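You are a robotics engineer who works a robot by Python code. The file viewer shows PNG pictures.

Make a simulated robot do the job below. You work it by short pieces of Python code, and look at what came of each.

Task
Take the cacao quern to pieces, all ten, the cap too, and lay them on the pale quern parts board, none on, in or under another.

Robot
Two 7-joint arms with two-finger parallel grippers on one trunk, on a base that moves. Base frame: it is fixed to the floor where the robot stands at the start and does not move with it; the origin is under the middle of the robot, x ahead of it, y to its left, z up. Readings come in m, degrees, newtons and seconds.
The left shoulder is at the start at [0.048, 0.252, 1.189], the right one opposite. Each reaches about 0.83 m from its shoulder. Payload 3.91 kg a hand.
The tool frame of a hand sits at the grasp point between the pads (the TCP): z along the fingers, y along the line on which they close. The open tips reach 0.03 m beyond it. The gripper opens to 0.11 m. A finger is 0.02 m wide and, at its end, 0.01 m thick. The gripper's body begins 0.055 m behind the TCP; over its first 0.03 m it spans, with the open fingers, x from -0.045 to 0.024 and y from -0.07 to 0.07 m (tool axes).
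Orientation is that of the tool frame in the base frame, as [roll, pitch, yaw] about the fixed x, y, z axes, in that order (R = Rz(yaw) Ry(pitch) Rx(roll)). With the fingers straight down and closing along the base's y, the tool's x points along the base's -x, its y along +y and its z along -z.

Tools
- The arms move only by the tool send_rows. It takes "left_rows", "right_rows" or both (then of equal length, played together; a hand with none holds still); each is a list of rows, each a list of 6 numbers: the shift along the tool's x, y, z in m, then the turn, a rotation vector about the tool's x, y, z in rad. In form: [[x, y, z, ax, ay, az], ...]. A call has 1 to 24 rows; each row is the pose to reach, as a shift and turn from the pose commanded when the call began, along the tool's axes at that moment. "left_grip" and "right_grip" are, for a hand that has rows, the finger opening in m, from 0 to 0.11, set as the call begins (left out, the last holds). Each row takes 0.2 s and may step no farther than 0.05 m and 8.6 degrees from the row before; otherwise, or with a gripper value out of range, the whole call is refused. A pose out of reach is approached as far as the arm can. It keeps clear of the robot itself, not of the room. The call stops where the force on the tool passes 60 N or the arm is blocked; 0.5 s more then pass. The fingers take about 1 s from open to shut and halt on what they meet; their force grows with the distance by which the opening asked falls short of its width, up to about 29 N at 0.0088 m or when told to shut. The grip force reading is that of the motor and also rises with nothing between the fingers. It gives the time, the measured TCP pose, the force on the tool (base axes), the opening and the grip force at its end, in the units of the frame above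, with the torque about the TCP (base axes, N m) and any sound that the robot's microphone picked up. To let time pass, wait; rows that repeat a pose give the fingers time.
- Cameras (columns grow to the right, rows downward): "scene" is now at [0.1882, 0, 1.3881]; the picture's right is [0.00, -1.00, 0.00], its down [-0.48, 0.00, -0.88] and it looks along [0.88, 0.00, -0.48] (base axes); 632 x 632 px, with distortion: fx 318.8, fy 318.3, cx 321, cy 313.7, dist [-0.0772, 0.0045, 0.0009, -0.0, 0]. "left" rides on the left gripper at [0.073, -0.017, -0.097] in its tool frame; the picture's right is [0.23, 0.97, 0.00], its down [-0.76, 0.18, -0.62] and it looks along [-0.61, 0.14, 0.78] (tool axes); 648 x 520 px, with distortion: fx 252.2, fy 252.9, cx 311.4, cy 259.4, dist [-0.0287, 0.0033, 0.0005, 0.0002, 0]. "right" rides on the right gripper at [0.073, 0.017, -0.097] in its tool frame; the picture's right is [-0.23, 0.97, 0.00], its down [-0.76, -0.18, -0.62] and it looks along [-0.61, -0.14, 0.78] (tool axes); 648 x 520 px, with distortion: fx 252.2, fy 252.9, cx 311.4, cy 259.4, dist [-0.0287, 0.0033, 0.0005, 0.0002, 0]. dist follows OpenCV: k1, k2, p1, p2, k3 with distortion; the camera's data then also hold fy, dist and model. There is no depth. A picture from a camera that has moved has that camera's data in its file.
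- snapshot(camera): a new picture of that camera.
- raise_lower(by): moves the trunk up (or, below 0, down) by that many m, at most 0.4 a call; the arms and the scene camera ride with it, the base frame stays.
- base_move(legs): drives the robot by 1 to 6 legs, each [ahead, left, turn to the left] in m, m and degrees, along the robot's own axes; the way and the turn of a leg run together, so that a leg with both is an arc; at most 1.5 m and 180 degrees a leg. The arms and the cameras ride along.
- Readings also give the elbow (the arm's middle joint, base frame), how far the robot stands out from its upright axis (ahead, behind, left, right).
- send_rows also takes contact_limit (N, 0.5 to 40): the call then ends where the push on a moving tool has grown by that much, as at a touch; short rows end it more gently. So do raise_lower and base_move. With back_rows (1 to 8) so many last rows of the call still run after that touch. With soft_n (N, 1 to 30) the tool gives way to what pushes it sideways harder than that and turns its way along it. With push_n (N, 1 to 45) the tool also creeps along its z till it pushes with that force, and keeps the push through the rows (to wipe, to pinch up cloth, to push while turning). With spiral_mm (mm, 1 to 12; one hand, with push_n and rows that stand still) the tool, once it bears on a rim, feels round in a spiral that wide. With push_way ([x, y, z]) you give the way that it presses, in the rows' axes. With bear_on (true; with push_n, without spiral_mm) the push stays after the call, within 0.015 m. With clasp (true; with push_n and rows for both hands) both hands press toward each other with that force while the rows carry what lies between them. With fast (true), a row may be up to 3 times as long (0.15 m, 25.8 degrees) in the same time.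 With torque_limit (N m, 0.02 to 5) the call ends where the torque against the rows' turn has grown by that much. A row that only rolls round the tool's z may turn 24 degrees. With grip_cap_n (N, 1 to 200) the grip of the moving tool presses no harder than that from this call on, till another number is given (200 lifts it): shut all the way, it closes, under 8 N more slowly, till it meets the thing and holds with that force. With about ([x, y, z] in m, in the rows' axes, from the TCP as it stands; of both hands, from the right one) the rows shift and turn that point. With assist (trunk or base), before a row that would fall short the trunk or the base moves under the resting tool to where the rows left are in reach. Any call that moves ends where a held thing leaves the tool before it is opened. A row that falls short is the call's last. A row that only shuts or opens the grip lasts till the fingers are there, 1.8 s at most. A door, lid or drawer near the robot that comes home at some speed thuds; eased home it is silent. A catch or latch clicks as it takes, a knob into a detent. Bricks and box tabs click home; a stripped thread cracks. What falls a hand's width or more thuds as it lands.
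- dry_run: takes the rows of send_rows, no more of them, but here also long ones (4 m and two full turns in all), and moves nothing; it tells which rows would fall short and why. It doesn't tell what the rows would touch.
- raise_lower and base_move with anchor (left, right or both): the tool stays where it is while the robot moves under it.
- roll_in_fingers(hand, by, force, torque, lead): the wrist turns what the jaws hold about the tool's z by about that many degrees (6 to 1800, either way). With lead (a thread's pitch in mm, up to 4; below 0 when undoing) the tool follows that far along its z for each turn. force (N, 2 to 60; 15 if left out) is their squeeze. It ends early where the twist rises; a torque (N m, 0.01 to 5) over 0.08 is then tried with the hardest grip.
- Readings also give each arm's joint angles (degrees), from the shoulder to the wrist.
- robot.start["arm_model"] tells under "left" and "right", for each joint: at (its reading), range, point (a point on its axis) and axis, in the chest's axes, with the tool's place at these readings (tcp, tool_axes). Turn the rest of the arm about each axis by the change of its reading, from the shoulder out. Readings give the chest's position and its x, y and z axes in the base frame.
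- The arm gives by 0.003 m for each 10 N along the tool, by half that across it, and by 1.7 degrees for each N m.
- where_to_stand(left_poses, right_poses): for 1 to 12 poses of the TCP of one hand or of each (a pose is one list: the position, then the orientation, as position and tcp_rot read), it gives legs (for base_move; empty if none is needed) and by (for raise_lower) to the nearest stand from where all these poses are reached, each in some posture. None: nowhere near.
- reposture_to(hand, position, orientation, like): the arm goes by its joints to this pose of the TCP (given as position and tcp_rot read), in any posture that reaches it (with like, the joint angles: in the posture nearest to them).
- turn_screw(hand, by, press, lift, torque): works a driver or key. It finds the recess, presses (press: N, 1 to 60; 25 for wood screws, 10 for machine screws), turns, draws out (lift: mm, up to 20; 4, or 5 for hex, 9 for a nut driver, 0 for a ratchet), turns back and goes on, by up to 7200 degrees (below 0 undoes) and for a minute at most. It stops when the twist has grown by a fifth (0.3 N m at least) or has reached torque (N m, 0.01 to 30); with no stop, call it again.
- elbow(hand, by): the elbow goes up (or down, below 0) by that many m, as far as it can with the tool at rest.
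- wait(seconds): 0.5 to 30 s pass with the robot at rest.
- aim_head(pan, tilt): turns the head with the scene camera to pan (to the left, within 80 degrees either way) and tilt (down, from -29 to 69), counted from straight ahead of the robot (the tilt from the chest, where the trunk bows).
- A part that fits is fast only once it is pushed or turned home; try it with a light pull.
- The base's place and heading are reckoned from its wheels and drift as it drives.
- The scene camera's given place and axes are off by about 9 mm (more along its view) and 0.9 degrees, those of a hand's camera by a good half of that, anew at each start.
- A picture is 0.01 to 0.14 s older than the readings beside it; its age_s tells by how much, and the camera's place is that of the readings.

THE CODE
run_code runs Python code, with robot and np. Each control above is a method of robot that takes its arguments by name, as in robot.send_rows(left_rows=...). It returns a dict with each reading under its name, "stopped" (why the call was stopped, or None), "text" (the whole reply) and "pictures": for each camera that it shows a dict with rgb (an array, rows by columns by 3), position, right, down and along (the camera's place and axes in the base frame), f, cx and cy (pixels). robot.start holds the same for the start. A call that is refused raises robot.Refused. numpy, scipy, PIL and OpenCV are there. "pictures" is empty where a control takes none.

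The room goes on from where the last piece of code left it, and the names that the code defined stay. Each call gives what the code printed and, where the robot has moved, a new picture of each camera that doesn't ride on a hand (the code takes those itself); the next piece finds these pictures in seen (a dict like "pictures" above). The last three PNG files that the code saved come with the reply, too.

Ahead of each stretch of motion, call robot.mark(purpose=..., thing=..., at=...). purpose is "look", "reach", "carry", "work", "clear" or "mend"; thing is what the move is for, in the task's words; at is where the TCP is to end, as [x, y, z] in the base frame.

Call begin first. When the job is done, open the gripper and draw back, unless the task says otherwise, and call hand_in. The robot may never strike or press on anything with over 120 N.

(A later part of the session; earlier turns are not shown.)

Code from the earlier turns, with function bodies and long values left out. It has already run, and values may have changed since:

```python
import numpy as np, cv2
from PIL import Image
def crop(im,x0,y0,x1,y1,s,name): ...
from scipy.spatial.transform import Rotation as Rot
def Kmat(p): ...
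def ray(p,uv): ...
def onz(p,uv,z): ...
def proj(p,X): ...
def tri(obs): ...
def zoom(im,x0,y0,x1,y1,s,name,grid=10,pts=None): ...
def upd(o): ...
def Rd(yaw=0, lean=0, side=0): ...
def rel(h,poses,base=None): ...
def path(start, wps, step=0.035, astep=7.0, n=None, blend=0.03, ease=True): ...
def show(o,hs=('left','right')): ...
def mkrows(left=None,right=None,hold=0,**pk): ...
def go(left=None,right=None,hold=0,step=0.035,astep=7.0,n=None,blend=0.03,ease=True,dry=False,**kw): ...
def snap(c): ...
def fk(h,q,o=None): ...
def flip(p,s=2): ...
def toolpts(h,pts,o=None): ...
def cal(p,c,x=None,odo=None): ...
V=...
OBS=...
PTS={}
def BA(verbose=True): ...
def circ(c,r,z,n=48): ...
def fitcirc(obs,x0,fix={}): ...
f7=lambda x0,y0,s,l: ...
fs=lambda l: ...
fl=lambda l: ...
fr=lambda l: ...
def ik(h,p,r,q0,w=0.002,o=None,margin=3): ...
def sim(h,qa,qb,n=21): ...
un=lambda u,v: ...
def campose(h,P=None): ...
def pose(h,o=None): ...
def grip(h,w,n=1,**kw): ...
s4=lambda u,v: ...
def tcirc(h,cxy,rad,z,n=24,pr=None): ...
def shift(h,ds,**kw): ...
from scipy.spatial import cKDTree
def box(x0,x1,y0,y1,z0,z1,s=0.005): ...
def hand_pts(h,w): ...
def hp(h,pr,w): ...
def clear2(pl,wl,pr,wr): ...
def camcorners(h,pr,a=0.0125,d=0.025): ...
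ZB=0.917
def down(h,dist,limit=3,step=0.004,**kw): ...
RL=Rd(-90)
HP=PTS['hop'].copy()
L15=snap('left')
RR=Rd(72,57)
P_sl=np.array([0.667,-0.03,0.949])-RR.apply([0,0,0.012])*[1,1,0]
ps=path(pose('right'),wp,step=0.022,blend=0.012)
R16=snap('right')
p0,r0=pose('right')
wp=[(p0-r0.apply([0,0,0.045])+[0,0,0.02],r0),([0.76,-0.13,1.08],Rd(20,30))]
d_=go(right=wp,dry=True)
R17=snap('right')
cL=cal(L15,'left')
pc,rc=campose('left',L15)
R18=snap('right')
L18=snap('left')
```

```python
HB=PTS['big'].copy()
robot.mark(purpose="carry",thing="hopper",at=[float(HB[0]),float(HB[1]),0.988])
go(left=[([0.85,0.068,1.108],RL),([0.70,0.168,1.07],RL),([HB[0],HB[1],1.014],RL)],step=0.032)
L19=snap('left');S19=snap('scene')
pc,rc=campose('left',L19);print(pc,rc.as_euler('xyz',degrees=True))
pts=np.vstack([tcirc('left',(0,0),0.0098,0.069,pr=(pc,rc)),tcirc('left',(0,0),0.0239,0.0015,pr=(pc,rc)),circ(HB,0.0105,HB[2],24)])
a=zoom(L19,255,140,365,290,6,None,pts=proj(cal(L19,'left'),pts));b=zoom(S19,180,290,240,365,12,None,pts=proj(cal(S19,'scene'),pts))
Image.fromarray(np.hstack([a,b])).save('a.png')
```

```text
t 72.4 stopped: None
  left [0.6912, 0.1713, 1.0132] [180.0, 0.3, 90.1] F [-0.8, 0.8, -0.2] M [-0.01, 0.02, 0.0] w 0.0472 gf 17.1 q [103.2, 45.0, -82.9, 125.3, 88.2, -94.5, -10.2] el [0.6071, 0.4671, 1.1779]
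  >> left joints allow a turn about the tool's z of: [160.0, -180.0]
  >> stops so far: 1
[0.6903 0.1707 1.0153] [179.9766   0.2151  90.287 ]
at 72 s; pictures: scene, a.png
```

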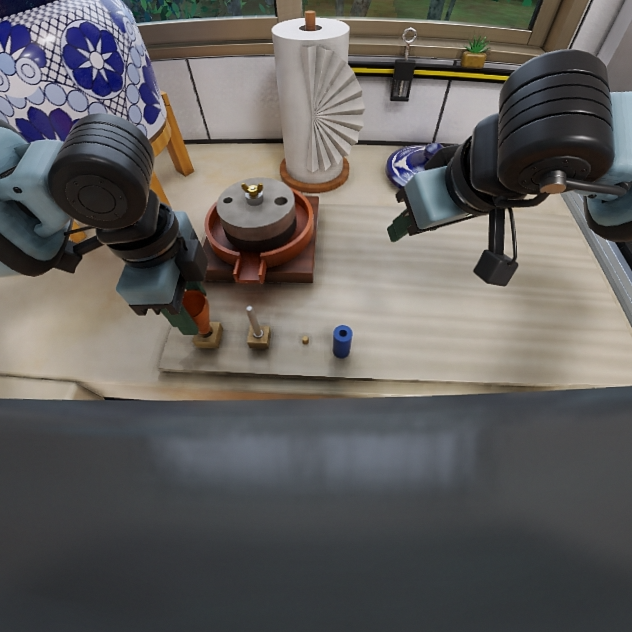

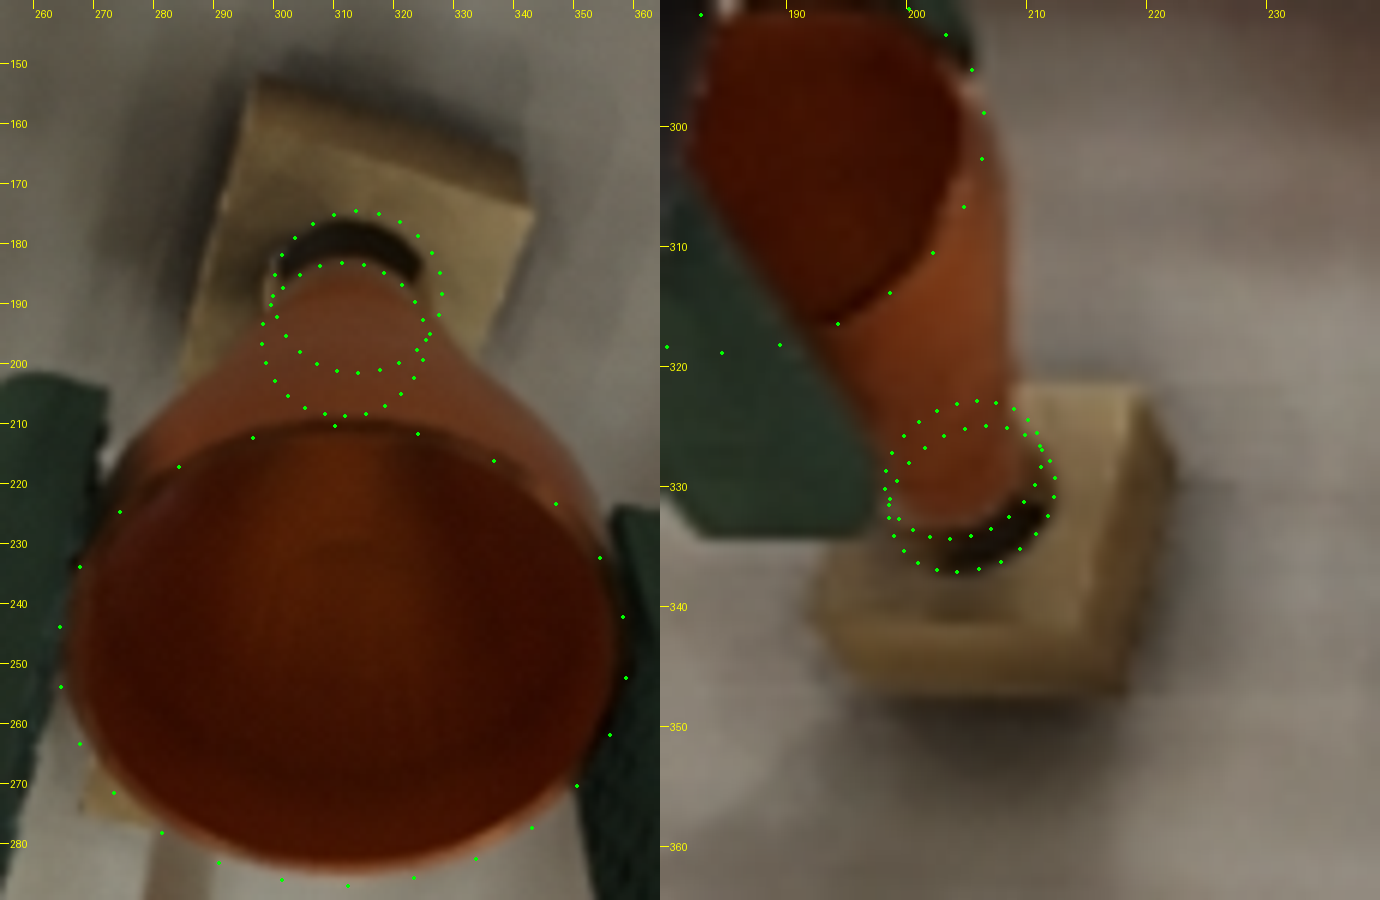

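```python
o=shift('left',[[0.0002,0.001,-z] for z in (0.003,0.007,0.011,0.016,0.021,0.025,0.029,0.032)],contact_limit=4)
L20=snap('left');S20=snap('scene')
a=zoom(L20,255,140,365,290,6,None);b=zoom(S20,180,290,240,365,12,None)
Image.fromarray(np.hstack([a,b])).save('a.png')
cL=cal(L15,'left')
f15=lambda u,v:(647.5-u/2,519.5-v/2)
w1=onz(cL,f15(603,826),1.047);w2=onz(cL,f15(644,710),1.047);st=onz(cL,f15(625,768),1.038)
print(w1,w2,st,np.degrees(np.arctan2(*(w1-w2)[1::-1])),np.linalg.norm(w1-w2))
cR=cal(R18,'right');S_=PTS['stud']
pts=np.vstack([circ(S_,0.0142,1.010),circ(S_,0.0142,1.024),circ(S_,0.0085,1.036,16),w1,w2,S_])
zoom(R18,450,230,510,280,16,'b.png',pts=proj(cR,pts))
```

```text
t 74.5 stopped: stopped in row 8 (left hand): the force on the tool changed by as much as was asked; the commanded pose now lies on the row's line, as far along as the tool got
  left [0.6921, 0.1725, 0.9866] [180.0, 0.2, 90.1] F [-0.5, 0.1, 0.3] M [0.0, -0.01, -0.03] w 0.0472 gf 16.7 q [100.2, 45.2, -84.6, 125.0, 84.2, -92.6, -10.8] el [0.6046, 0.4688, 1.1616]
  >> left joints allow a turn about the tool's z of: [160.0, -180.0]
  >> stops so far: 1
  >> stopped in row 8 (left hand): the force on the tool changed by as much as was asked; the commanded pose now lies on the row's line, as far along as the tool got
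[0.8989 0.122  1.047 ] [0.8966 0.0892 1.047 ] [0.8986 0.1048 1.038 ] 85.91811262437014 0.03289471821860832
at 74 s; pictures: scene, a.png, b.png
```

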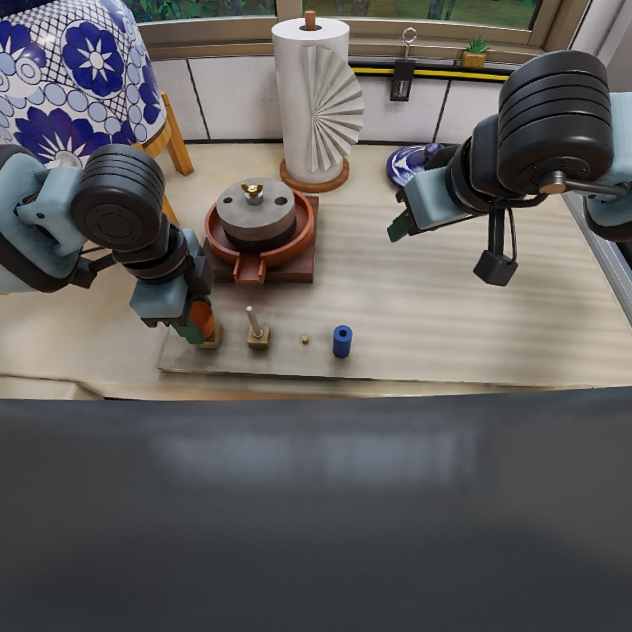

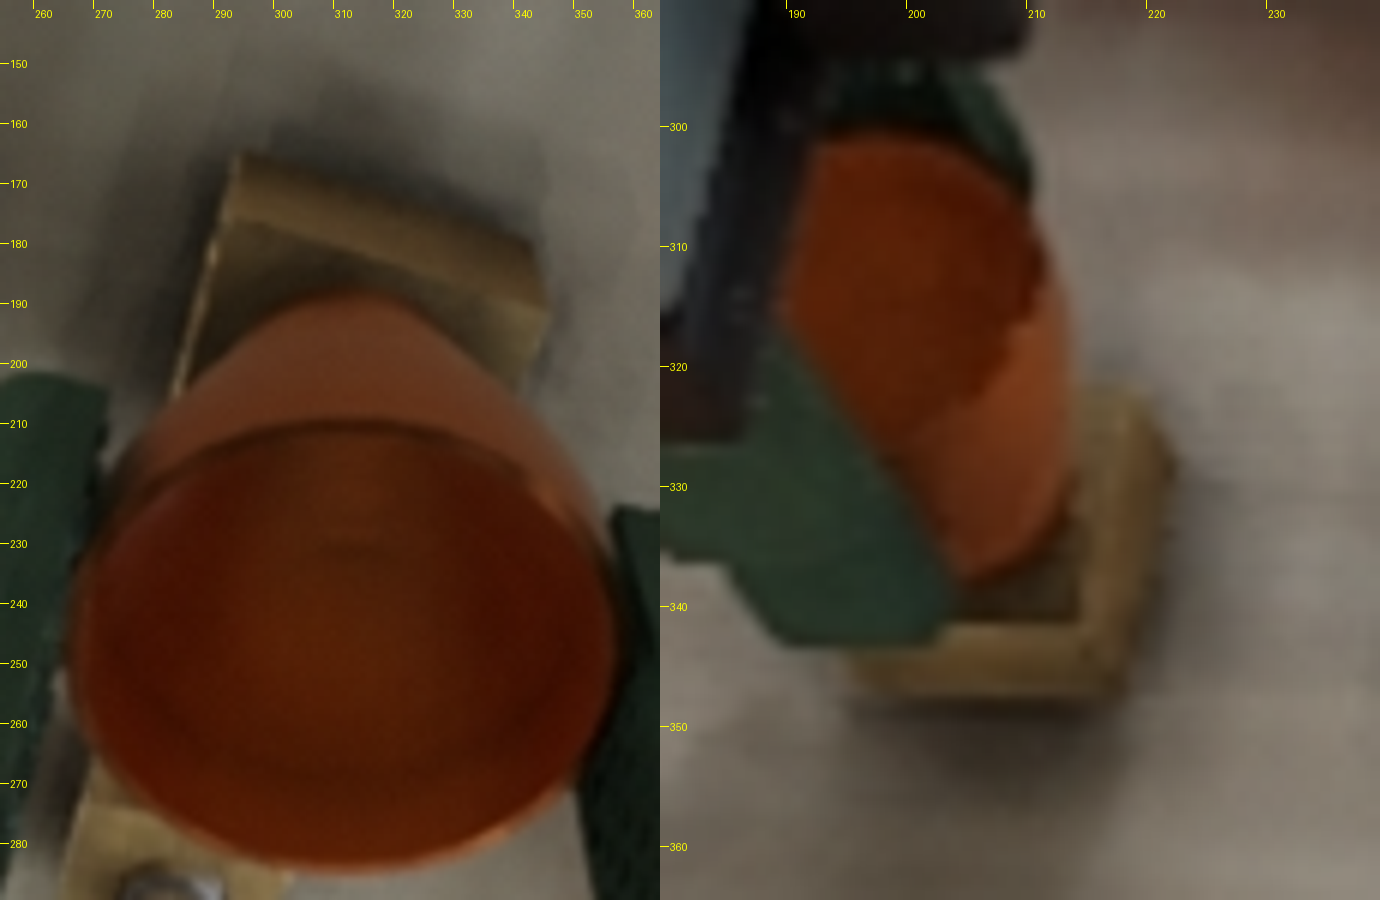

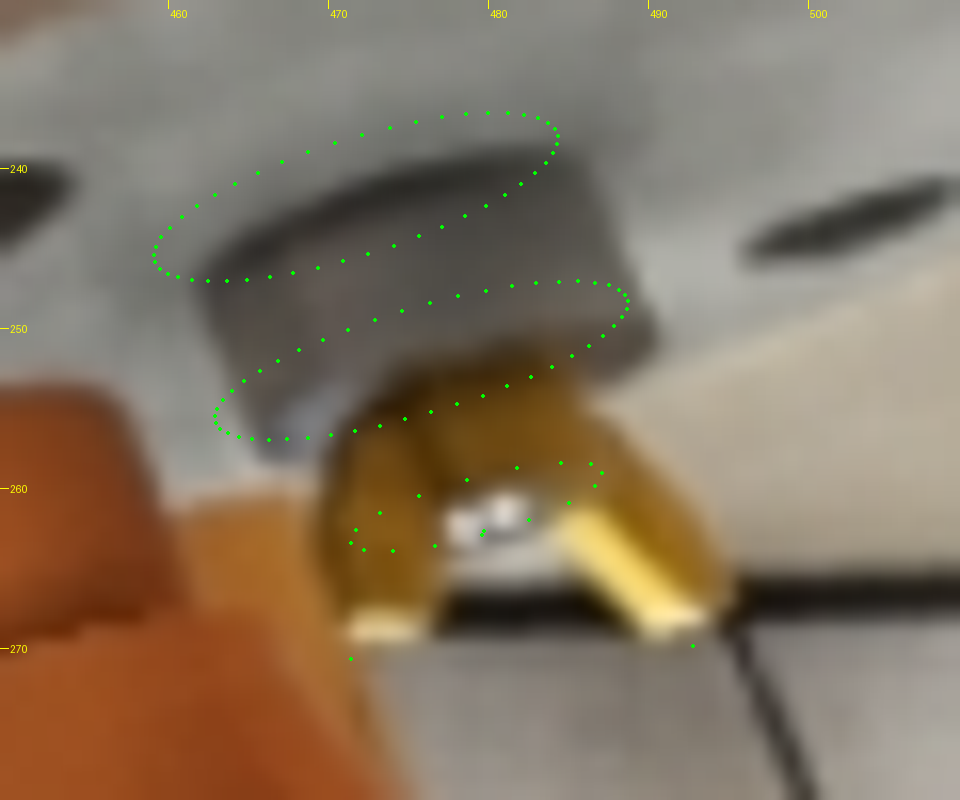

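```python
robot.mark(purpose="clear",thing="hopper",at=[0.692,0.1725,1.05])
grip('left',0.066,grip_cap_n=200)
N0=np.array([0.8965,0.1045]);Rn=Rd(-184)
p0=pose('left')[0]
wp=[(p0+[0,0,0.06],RL),([0.80,0.135,1.09],Rd(-135)),([N0[0],N0[1],1.088],Rn)]
robot.mark(purpose="reach",thing="wing nut",at=[0.8965,0.1045,1.057])
d_=go(left=wp,dry=True,astep=8)
if 'every row' in d_['text']:
    go(left=wp,astep=8)
L21=snap('left');flip(L21).save('a.png')
pc,rc=campose('left',L21);print(pc,rc.as_euler('xyz',degrees=True))
zoom(L21,270,170,360,260,10,'b.png',pts=proj(cal(L21,'left'),np.vstack([[N0[0],N0[1],1.037],circ(N0,0.0142,1.025),circ(N0,0.0087,1.035,24),w1,w2])))
```

```text
t 75.0 stopped: None
  left [0.6921, 0.1724, 0.9866] [180.0, 0.2, 90.1] F [0.2, 0.0, 0.7] M [0.0, -0.03, 0.0] w 0.0664 gf 0.1 q [100.2, 45.2, -84.6, 125.0, 84.2, -92.6, -10.7] el [0.6046, 0.4688, 1.1616]
  >> left joints allow a turn about the tool's z of: [160.0, -180.0]
  >> stops so far: 1
every row is in reach
t 78.4 stopped: None
  left [0.8983, 0.1031, 1.0863] [-179.7, -0.2, -4.0] F [0.1, -0.4, -1.0] M [0.02, 0.01, -0.02] w 0.0664 gf 0.0 q [112.1, 15.7, -80.6, 66.0, 88.0, -100.4, -133.9] el [0.683, 0.3129, 1.221]
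  >> left joints allow a turn about the tool's z of: [30.0, -310.0]
  >> stops so far: 1
[0.8984 0.1051 1.0873] [-179.6804   -0.3071   -3.9475]
at 78 s; pictures: scene, a.png, b.png
```

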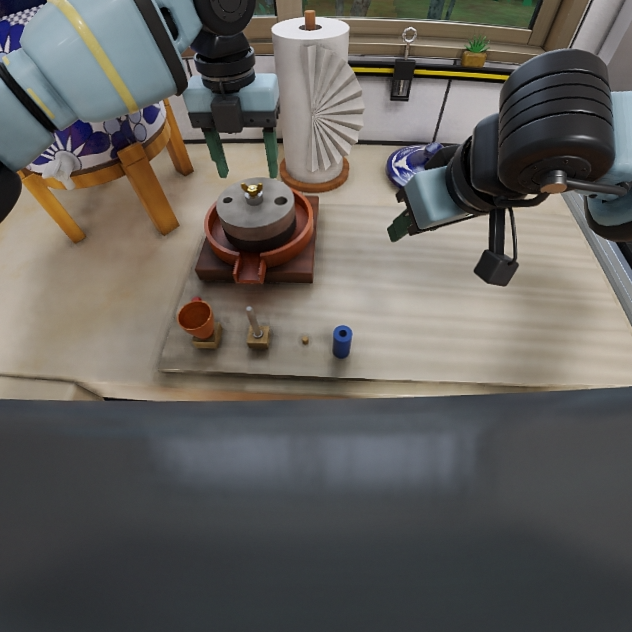

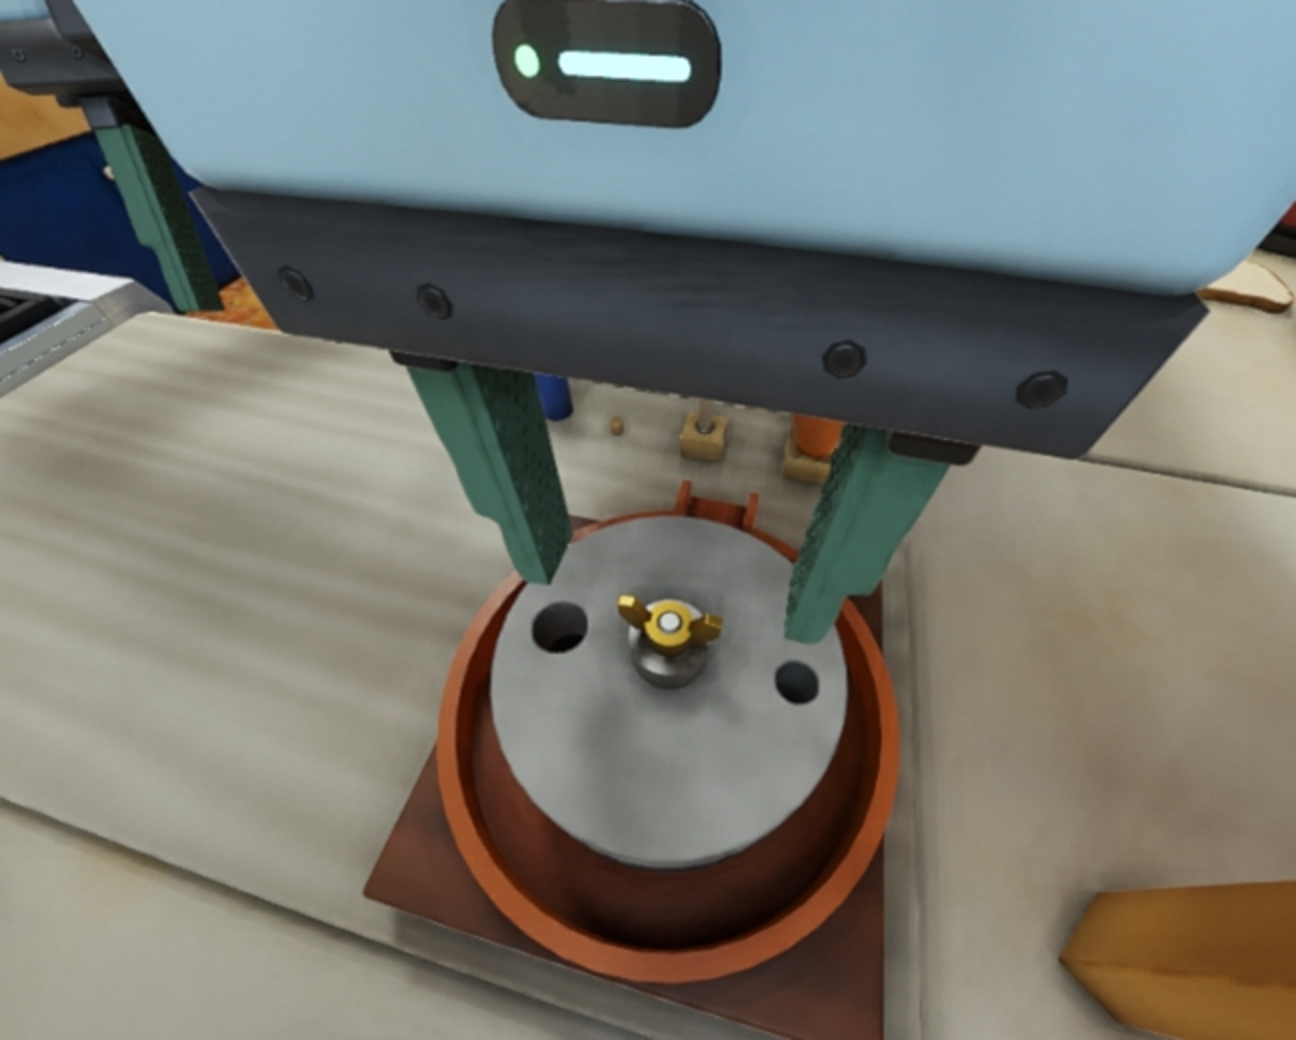

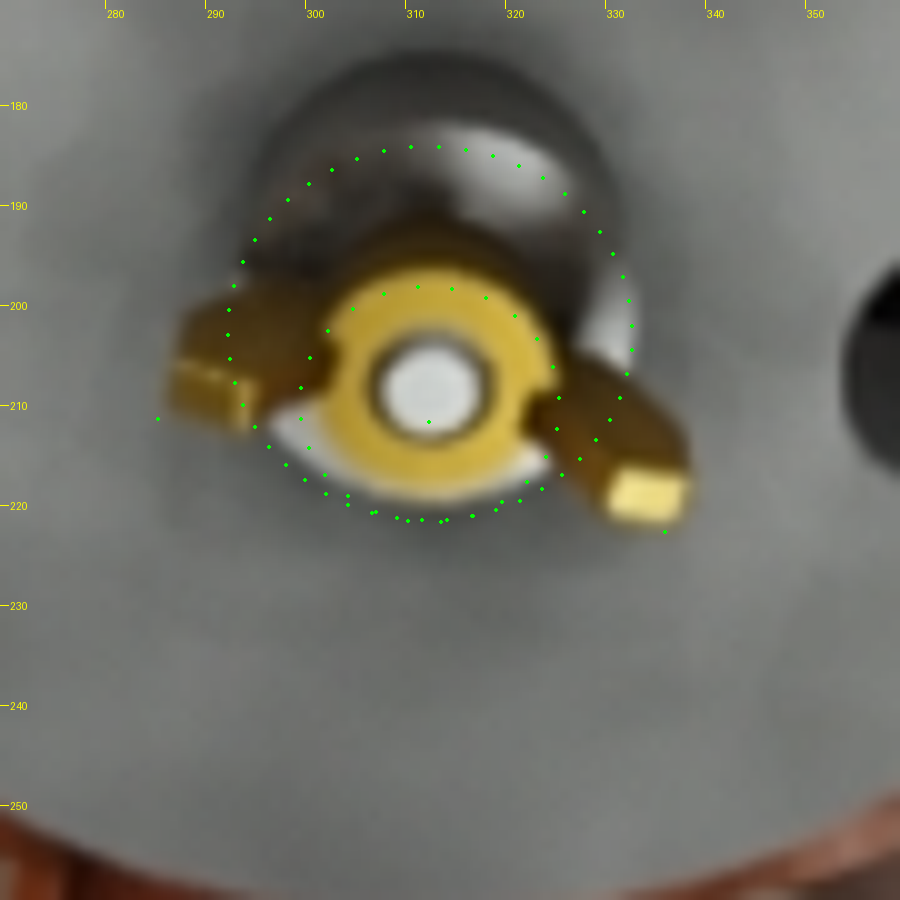

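```python
V['L21']=(L21,'left',1);V['L15']=(L15,'left',1);V['R18']=(R18,'right',1)
OBS['stud'].update(L21=(312.6,208.3),L15=(334.7,134.7),R18=(480.2,261.5))
OBS['peg'].update(L21=un(616,422))
OBS['BRtop']=dict(L21=un(362,893),L15=un(540,581),S2=(317.8,192))
OBS['FRtop'].update(L15=un(879,676));OBS['BLtop'].update(L15=un(303,1003))
OBS['chole']=dict(L21=un(797,682),L15=un(574,953),L8=un(441,544),R18=(502.6,243.3))
OBS['fhole']=dict(L21=un(559,627),R18=(444.7,243.8),L18=(311,185.5));V['L18']=(L18,'left',1)
OBS['stud'].update(L18=(333,135.6))
OBS['wing']=dict(L21=(334.2,219.1),L4=(274,181),R18=(473.6,268.6))
OBS['wing']=dict(L4=(274,181),R18=(491.3,268.2),L21=(289.5,208.5))
BA()
pc,rc=campose('left',L21);cL=cal(L21,'left')
st=onz(cL,(312.6,208.3),PTS['stud'][2]);print('stud-tcp',st-pc,rc.inv().apply(st-pc))
```

```text
rms 0.557290458134369 max 3.2801057631589856
{'scene': array([ 0.0032,  0.0061,  0.0002, -0.0012,  0.0038,  0.0201]), 'left': array([-0.0012,  0.0003, -0.0025,  0.0033,  0.005 , -0.0113]), 'right': array([ 0.0009, -0.0018,  0.0058,  0.0073, -0.0038,  0.0018])} [-0.0011  0.0014  0.0008] [0.0096 0.0555 0.0257]
big [0.6923 0.1728 0.9351]
small [0.6869 0.0928 0.9342]
peg [0.6828 0.0229 0.9258]
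bcorner [0.6417 0.2447 0.9137]
FRtop [0.7939 0.0117 0.9446]
FRbot [0.7944 0.0119 0.9176]
FLtop [0.8058 0.2085 0.9452]
FLbot [0.8072 0.2094 0.917 ]
stud [0.8976 0.1043 1.0358]
cap [0.9009 0.1511 1.0846]
hop [0.8947 0.0614 1.0585]
s1 [0.6739 0.1087 0.933 ]
s2 [0.6717 0.0787 0.9333]
s3 [0.7012 0.0773 0.9337]
s4 [0.7032 0.1069 0.934 ]
BLtop [1.004  0.1969 0.944 ]
BRtop [ 0.9889 -0.0001  0.9472]
chole [0.9006 0.1512 1.0113]
fhole [0.8947 0.0614 1.0114]
wing [0.899  0.119  1.0438]
stud-tcp [ 0.     -0.0004 -0.0515] [-0.0002  0.0007  0.0515]
at 78 s; pictures: none, as the robot has not moved
```

```python
def relto(h,dp,r1,ts,**kw):
    p,r=pose(h);dr=(r.inv()*r1).as_rotvec();d=r.inv().apply(dp)
    rows=[list(map(float,np.r_[d*t,dr*t])) for t in ts]
    o=upd(robot.send_rows(**{h+'_rows':rows},**kw));show(o,[h]);return o
relto('left',np.array([0,-0.0004,-0.031]),Rn,(0.3,0.7,1),left_grip=0.05)
grip('left',0.0)
L22=snap('left');a=zoom(L22,260,180,370,280,6,None)
def roll(h,deg,rise=0.0,hold=0,per=22.5,**kw):
    n=int(np.ceil(abs(deg)/per))
    rows=[[0,0,-rise*i/n,0,0,-np.radians(deg)*i/n] for i in range(1,n+1)];rows+= [rows[-1]]*hold
    o=upd(robot.send_rows(**{h+'_rows':[list(map(float,r)) for r in rows]},**kw));show(o,[h]);return o
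robot.mark(purpose="work",thing="wing nut",at=[0.8976,0.1043,1.066])
roll('left',90,rise=0.0005,per=12,torque_limit=1.2)
L23=snap('left');b=zoom(L23,260,180,370,280,6,None)
Image.fromarray(np.hstack([a,b])).save('a.png');flip(L23).save('b.png')
```

```text
t 79.3 stopped: None
  left [0.8987, 0.1053, 1.0552] [179.7, -0.3, -4.0] F [-0.6, 0.5, -0.8] M [0.01, -0.03, -0.01] w 0.0503 gf 0.0 q [109.0, 16.6, -81.0, 67.4, 86.4, -97.7, -133.7] el [0.6807, 0.3225, 1.2068]
  >> left joints allow a turn about the tool's z of: [30.0, -310.0]
  >> stops so far: 1
t 80.2 stopped: None
  left [0.8989, 0.1051, 1.0551] [179.6, 0.2, -4.0] F [-0.9, 0.4, 0.0] M [-0.01, 0.04, 0.02] w 0.0331 gf 29.0 q [109.0, 16.3, -80.9, 66.8, 86.6, -98.0, -134.0] el [0.6803, 0.3193, 1.2037]
  >> left joints allow a turn about the tool's z of: [30.0, -310.0]
  >> stops so far: 1
t 82.2 stopped: None
  left [0.8986, 0.1046, 1.0574] [180.0, 0.1, 86.0] F [-0.9, 1.5, 0.0] M [0.02, -0.03, -0.01] w 0.0331 gf 28.4 q [107.7, 16.2, -79.3, 67.1, 84.8, -99.0, -43.9] el [0.6777, 0.321, 1.2013]
  >> left joints allow a turn about the tool's z of: [120.0, -220.0]
  >> stops so far: 1
at 82 s; pictures: scene, a.png, b.png
```

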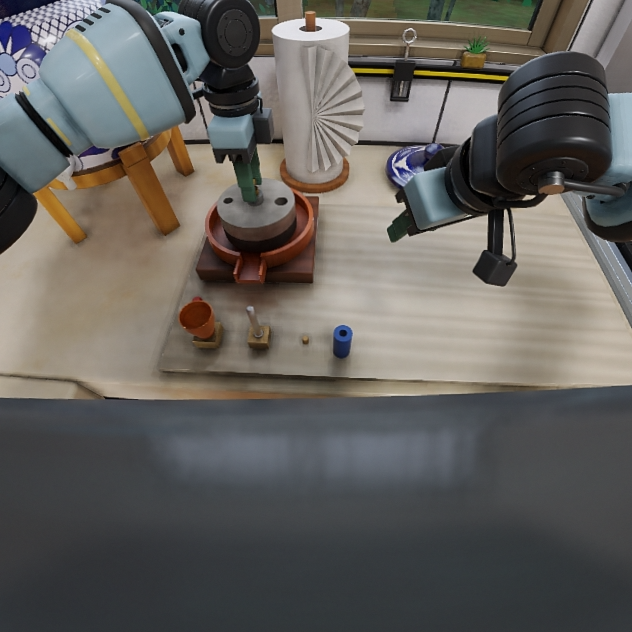

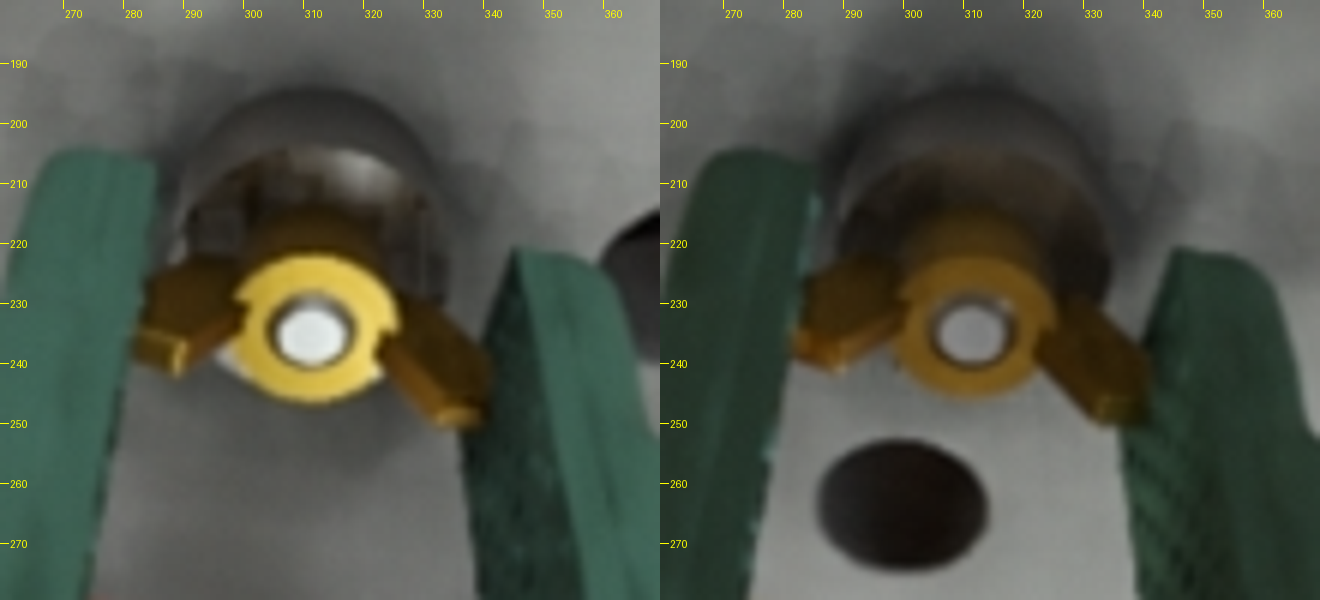

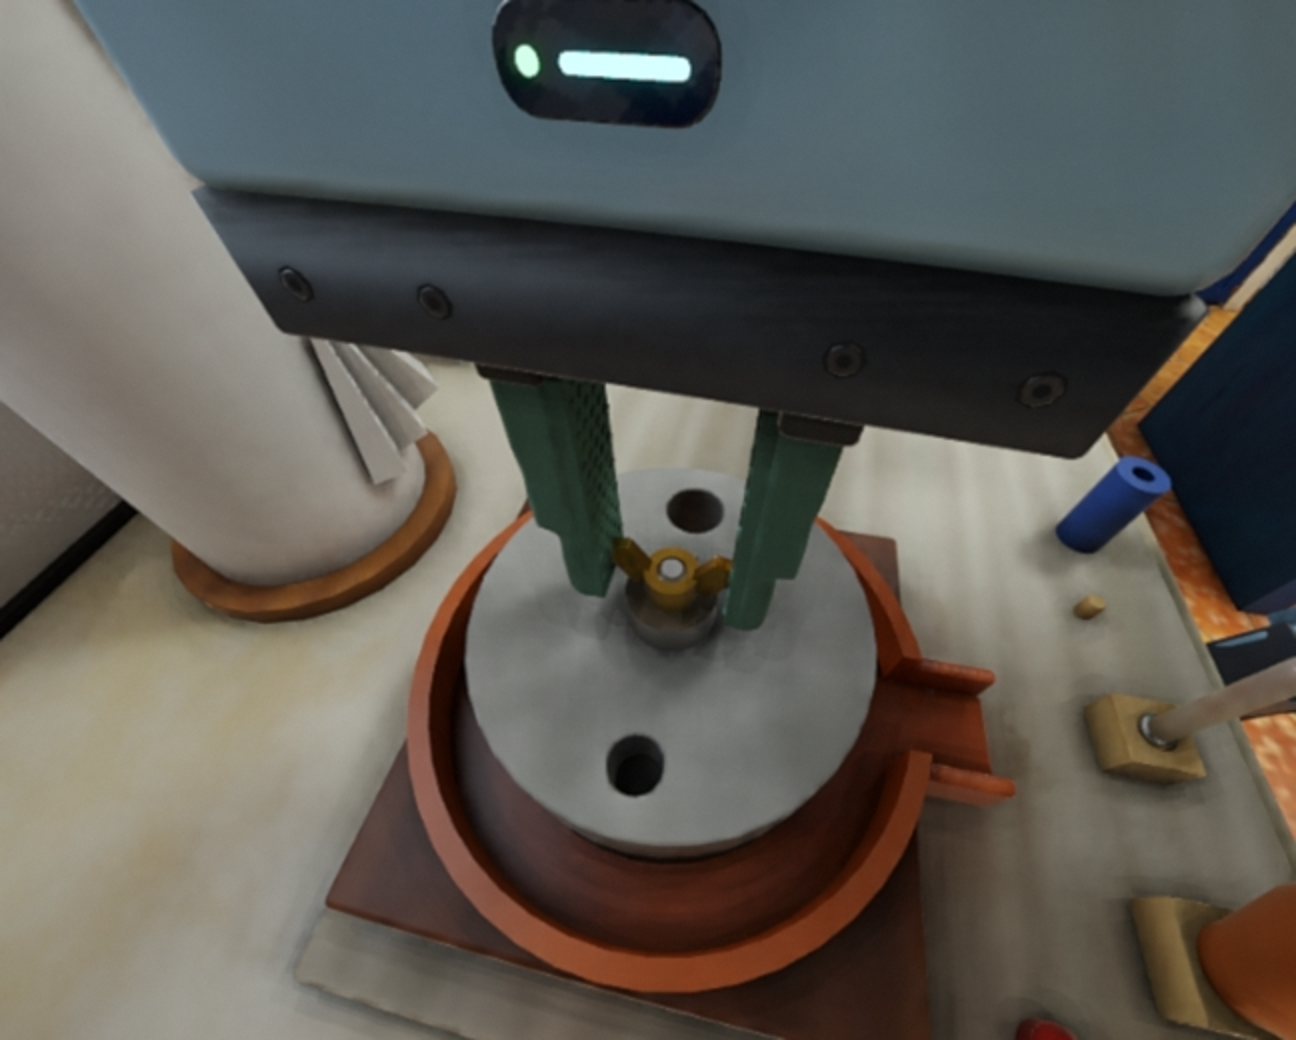

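```python
o=roll('left',180,rise=0.002,torque_limit=1.2)
L24=snap('left');a=zoom(L24,260,180,370,280,6,None);R24=snap('right');b=zoom(R24,440,225,520,300,8,None)
Image.fromarray(np.hstack([a,b])).save('a.png')
```

```text
t 84.1 stopped: None
  left [0.8982, 0.1028, 1.0567] [179.7, -0.2, -94.3] F [-2.0, 0.9, -3.1] M [0.02, 0.02, -0.03] w 0.0331 gf 28.9 q [106.3, 15.6, -75.4, 66.9, 82.1, -101.4, 135.7] el [0.683, 0.3153, 1.1906]
  >> left joints allow a turn about the tool's z of: [300.0, -40.0]
  >> stops so far: 1
at 84 s; pictures: scene, a.png
```

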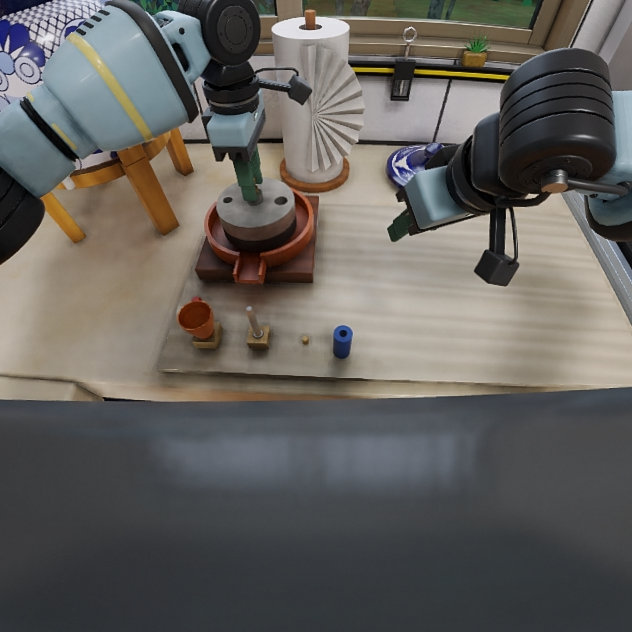

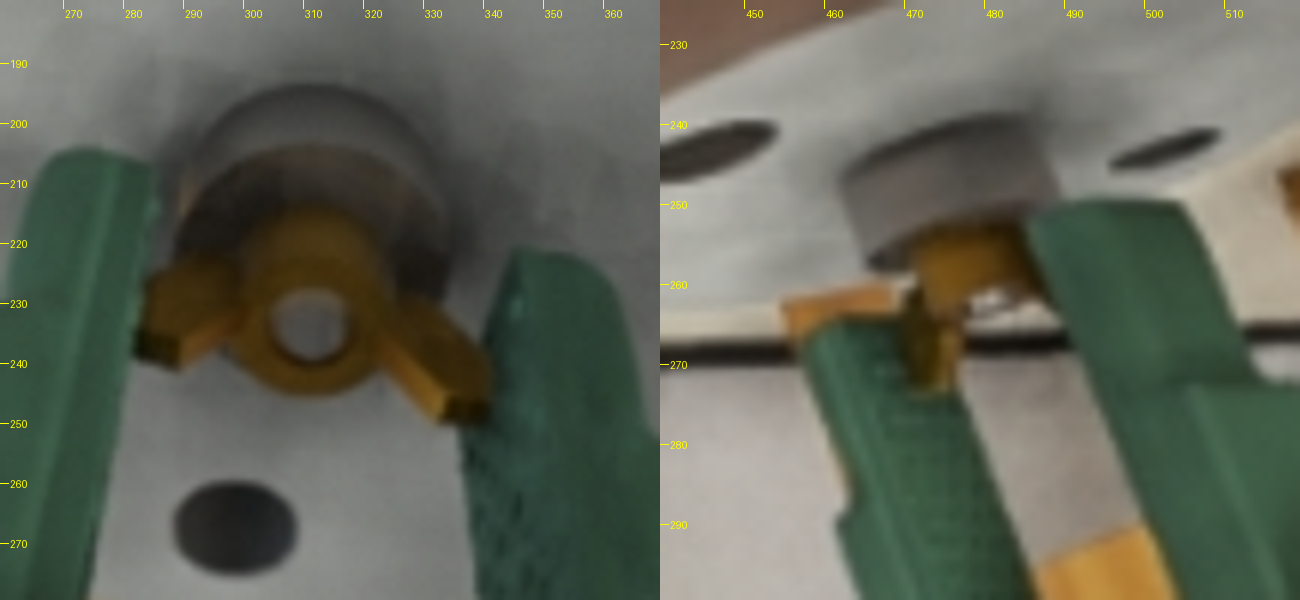

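```python
def stroke(prevF,rise=0.002):
    e=float(np.clip(-prevF*0.0003,0,0.0018))
    rows=[[0]*6]+[[0,0,e*i/8,0,0,np.pi*i/8] for i in range(1,9)]
    o=upd(robot.send_rows(left_rows=rows,left_grip=0.045))
    if o['stopped']: show(o);return o,False
    rows=[[0]*6]+[[0,0,-rise*i/8,0,0,-np.pi*i/8] for i in range(1,9)]
    o1=upd(robot.send_rows(left_rows=rows[:1],left_grip=0.0))
    if not 0.031<o1['left_grip_width']<0.035: show(o1);return o1,False
    o=upd(robot.send_rows(left_rows=rows[1:],torque_limit=1.0))
    print(o['time_s'],o['left_position'],o['left_tcp_rot'],o['left_force'],o['left_moment'],o['left_grip_width'],o['left_joint angles'],[l for l in o['text'].split('\n') if 'heard' in l],o['stopped'])
    return o,(o['stopped'] is None and o['left_force'][2]<-1.8 and 0.031<o['left_grip_width']<0.035)
F=-3.1
for k in range(4):
    o,ok=stroke(F);F=o['left_force'][2]
    if not ok: break
L25=snap('left');a=zoom(L25,260,180,370,280,6,None);R25=snap('right');b=zoom(R25,440,225,520,300,8,None)
Image.fromarray(np.hstack([a,b])).save('a.png')
```

```text
89.7 [0.8975, 0.1046, 1.0592] [179.8, -0.2, -93.8] [-4.9, 3.3, -1.8] [-0.01, -0.11, -0.03] 0.0329 [105.6, 15.6, -75.1, 66.7, 81.5, -101.4, 135.8] [] None
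at 90 s; pictures: scene, a.png
```

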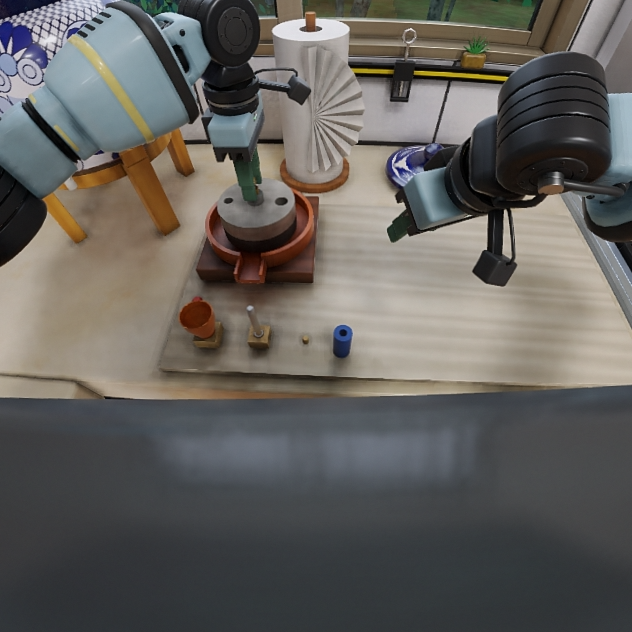

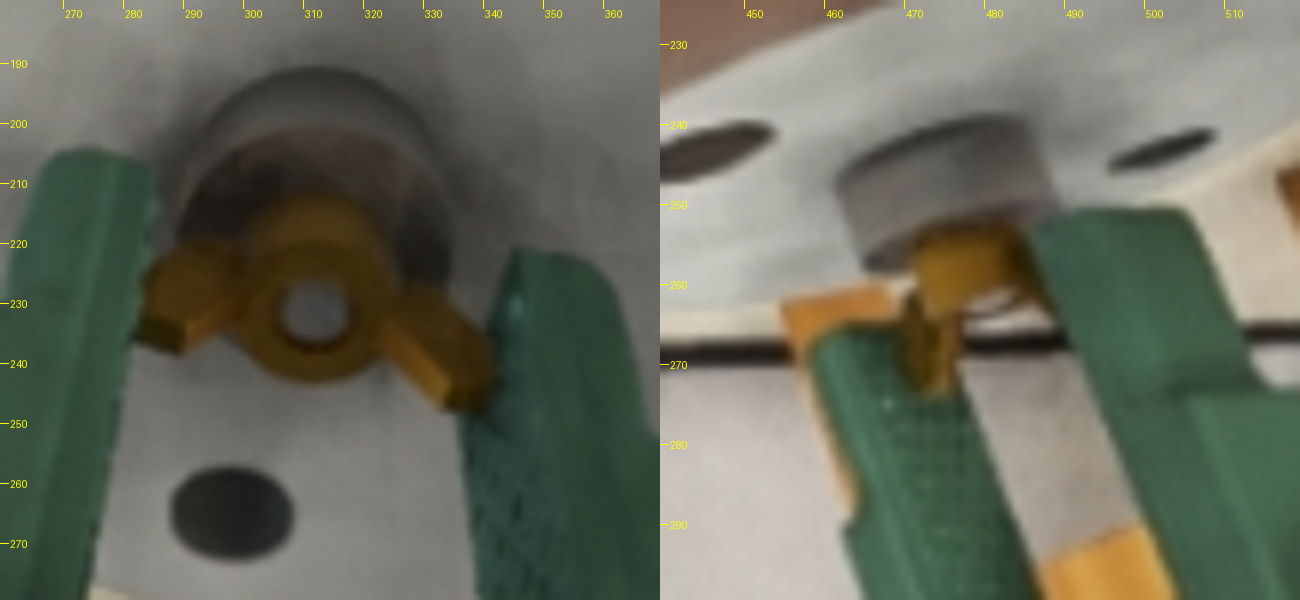

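```python
def stroke(prev,e,rise=0.0028):
    F=np.array(prev['left_force']);r=Rot.from_euler('xyz',prev['left_tcp_rot'],degrees=True)
    c=np.clip(np.array([F[0]*0.00013,F[1]*0.00008,0]),-0.0008,0.0008)
    c[np.abs(F)<1.5]=0
    d=r.inv().apply(c)+[0,0,e]
    rows=[[0]*6]+[list(map(float,np.r_[d*i/8,0,0,np.pi*i/8])) for i in range(1,9)]
    o=upd(robot.send_rows(left_rows=rows,left_grip=0.045))
    if o['stopped']: show(o);return o,False
    o1=upd(robot.send_rows(left_rows=[[0]*6],left_grip=0.0))
    if not 0.031<o1['left_grip_width']<0.035: show(o1);return o1,False
    o=upd(robot.send_rows(left_rows=[[0,0,-rise*i/8,0,0,-np.pi*i/8] for i in range(1,9)],torque_limit=1.0))
    print(o['time_s'],o1['left_force'],o['left_position'],o['left_tcp_rot'],o['left_force'],o['left_moment'],o['left_grip_width'],o['left_joint angles'][5],[l for l in o['text'].split('\n') if 'heard' in l],o['stopped'])
    return o,(o['stopped'] is None and o['left_force'][2]<-2.2 and 0.031<o['left_grip_width']<0.035)
NS=1
for k in range(4):
    o,ok=stroke(o,0.0018 if k==0 else 0.0028-0.000625);NS+=1
    if not ok: break
L25=snap('left');a=zoom(L25,260,180,370,280,6,None);R25=snap('right');b=zoom(R25,440,225,520,300,8,None)
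Image.fromarray(np.hstack([a,b])).save('a.png');print(NS)
```

```text
95.2 [-0.3, -0.4, 0.7] [0.8981, 0.1055, 1.0584] [179.9, -0.1, -94.0] [-0.4, 2.9, -4.0] [-0.01, -0.04, -0.03] 0.033 -101.9 [] None
101.0 [0.3, -0.1, 0.2] [0.899, 0.1038, 1.06] [180.0, -0.1, -94.2] [-0.6, -0.1, -7.1] [0.03, 0.0, -0.06] 0.0327 -102.0 [] None
106.9 [0.5, 0.6, 0.6] [0.8991, 0.1043, 1.0603] [179.9, -0.4, -94.2] [-1.8, 0.5, -5.2] [-0.02, 0.03, 0.03] 0.033 -102.4 [] None
112.5 [2.5, -0.4, 0.0] [0.8996, 0.1042, 1.0628] [179.9, -0.5, -93.9] [-1.0, 0.1, 0.1] [0.01, 0.0, -0.01] 0.0328 -103.1 [] None
5
at 112 s; pictures: scene, a.png
```

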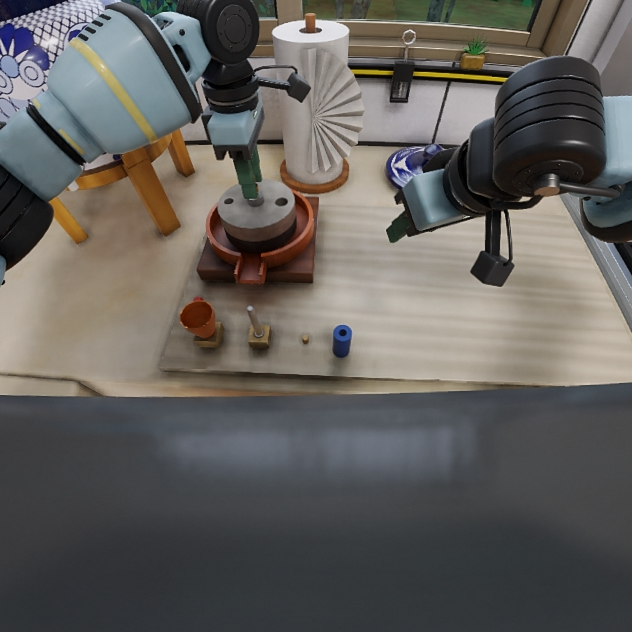

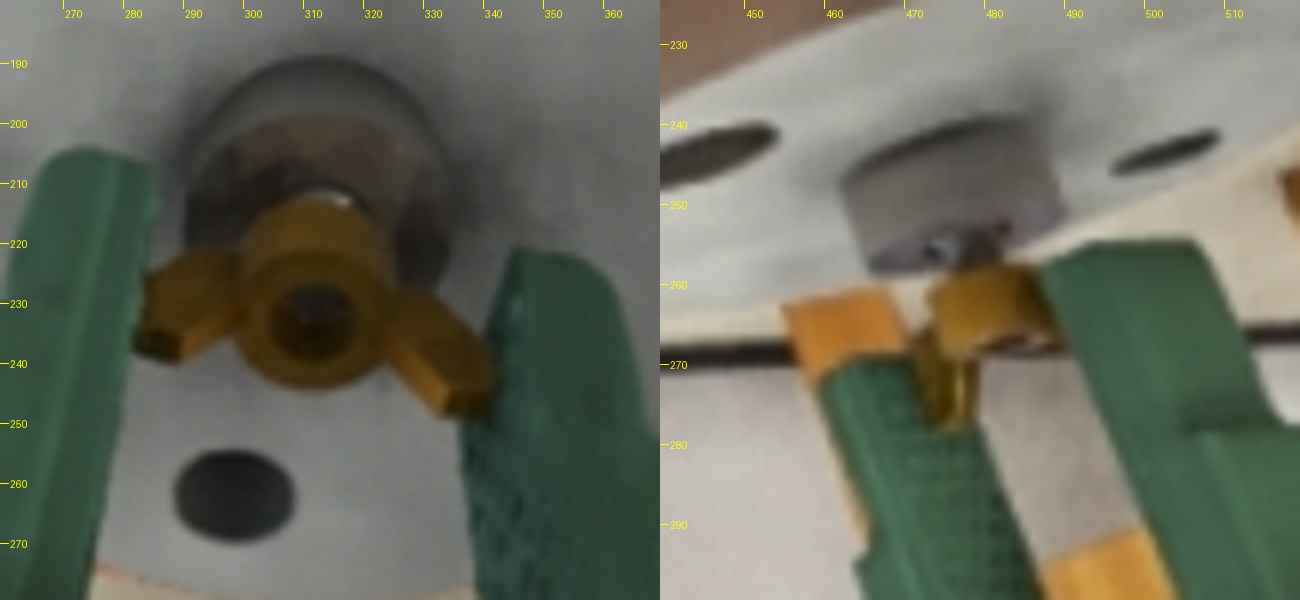

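```python
o=shift('left',[[0,0,0.004*i] for i in range(1,5)],contact_limit=5)
L26=snap('left');a=zoom(L26,260,170,370,270,6,None);R26=snap('right');b=zoom(R26,440,225,520,300,8,None)
Image.fromarray(np.hstack([a,b])).save('a.png')
```

```text
t 113.6 stopped: None
  left [0.8983, 0.1019, 1.078] [179.9, -0.4, -94.0] F [0.6, 0.2, -0.5] M [-0.03, -0.01, -0.01] w 0.0328 gf 28.6 q [105.1, 14.7, -71.2, 65.7, 79.7, -104.5, 135.0] el [0.6788, 0.3089, 1.1954]
  >> left joints allow a turn about the tool's z of: [300.0, -40.0]
  >> stops so far: 1
at 114 s; pictures: scene, a.png
```

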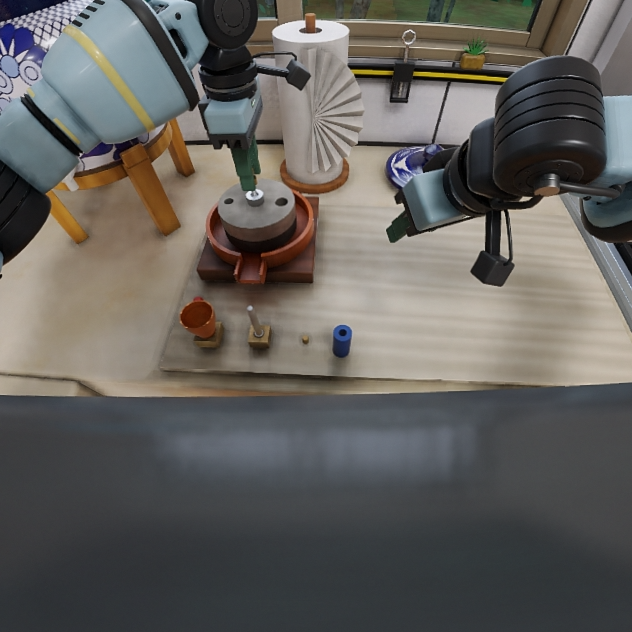

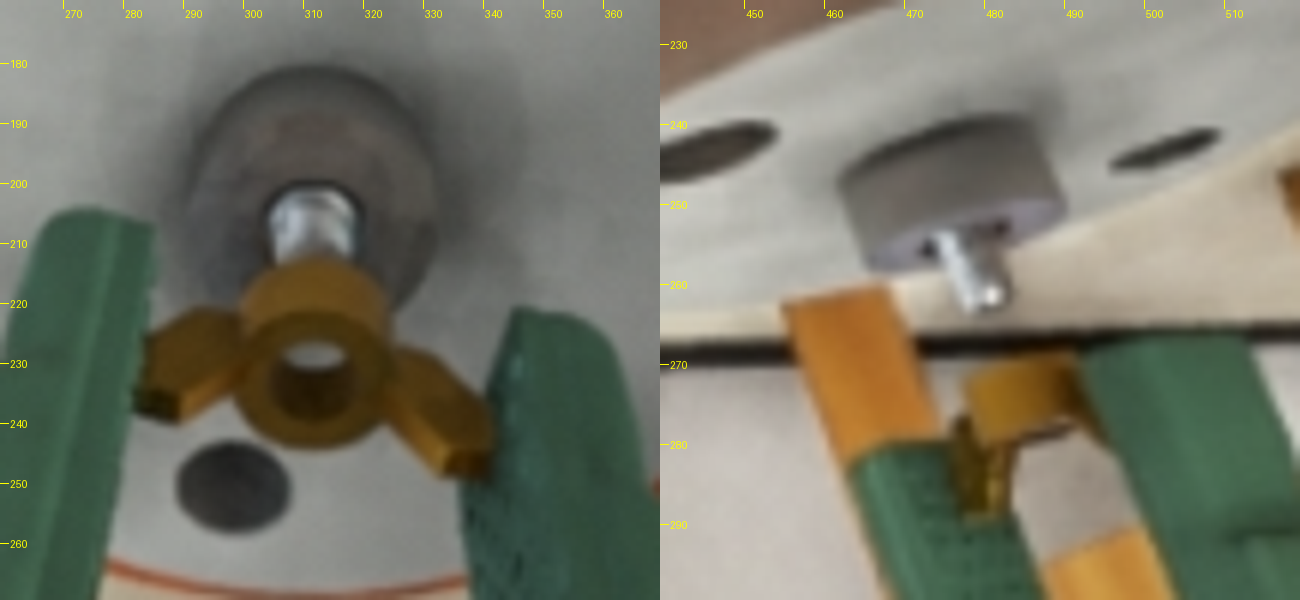

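```python
R0_=Rd(0);P_n=np.array([0.742,0.042,ZB+0.030])
robot.mark(purpose="carry",thing="wing nut",at=list(map(float,P_n)))
p0,r0=pose('left')
wp=[([0.85,0.085,1.085],Rd(60)),([0.748,0.045,1.04],R0_),(P_n+[0,0,0.008],R0_)]
ps=path(pose('left'),wp,astep=8)
print('clear right',min(clear2(a,0.033,pose('right'),0.048) for a in ps))
pin=np.array([[0.686,0.093,z] for z in np.linspace(0.93,1.003,15)]);slv=np.array([[0.667,-0.03,z] for z in np.linspace(0.93,0.973,10)])
print('pin',min(cKDTree(hp('left',a,0.05)).query(pin)[0].min() for a in ps),'sleeve',min(cKDTree(hp('left',a,0.05)).query(slv)[0].min() for a in ps))
print('clear right at washer spot',clear2((np.array([0.742,-0.035,0.95]),R0_),0.05,pose('right'),0.048),clear2((np.array([0.745,-0.03,1.04]),R0_),0.05,pose('right'),0.048))
d_=go(left=wp,astep=8,dry=True)
```

```text
clear right 0.03687020093765951
pin 0.03277193921634783 sleeve 0.06303967004989791
clear right at washer spot 0.0003003534086072897 0.00046504360955606377
every row is in reach
at 114 s; pictures: scene
```

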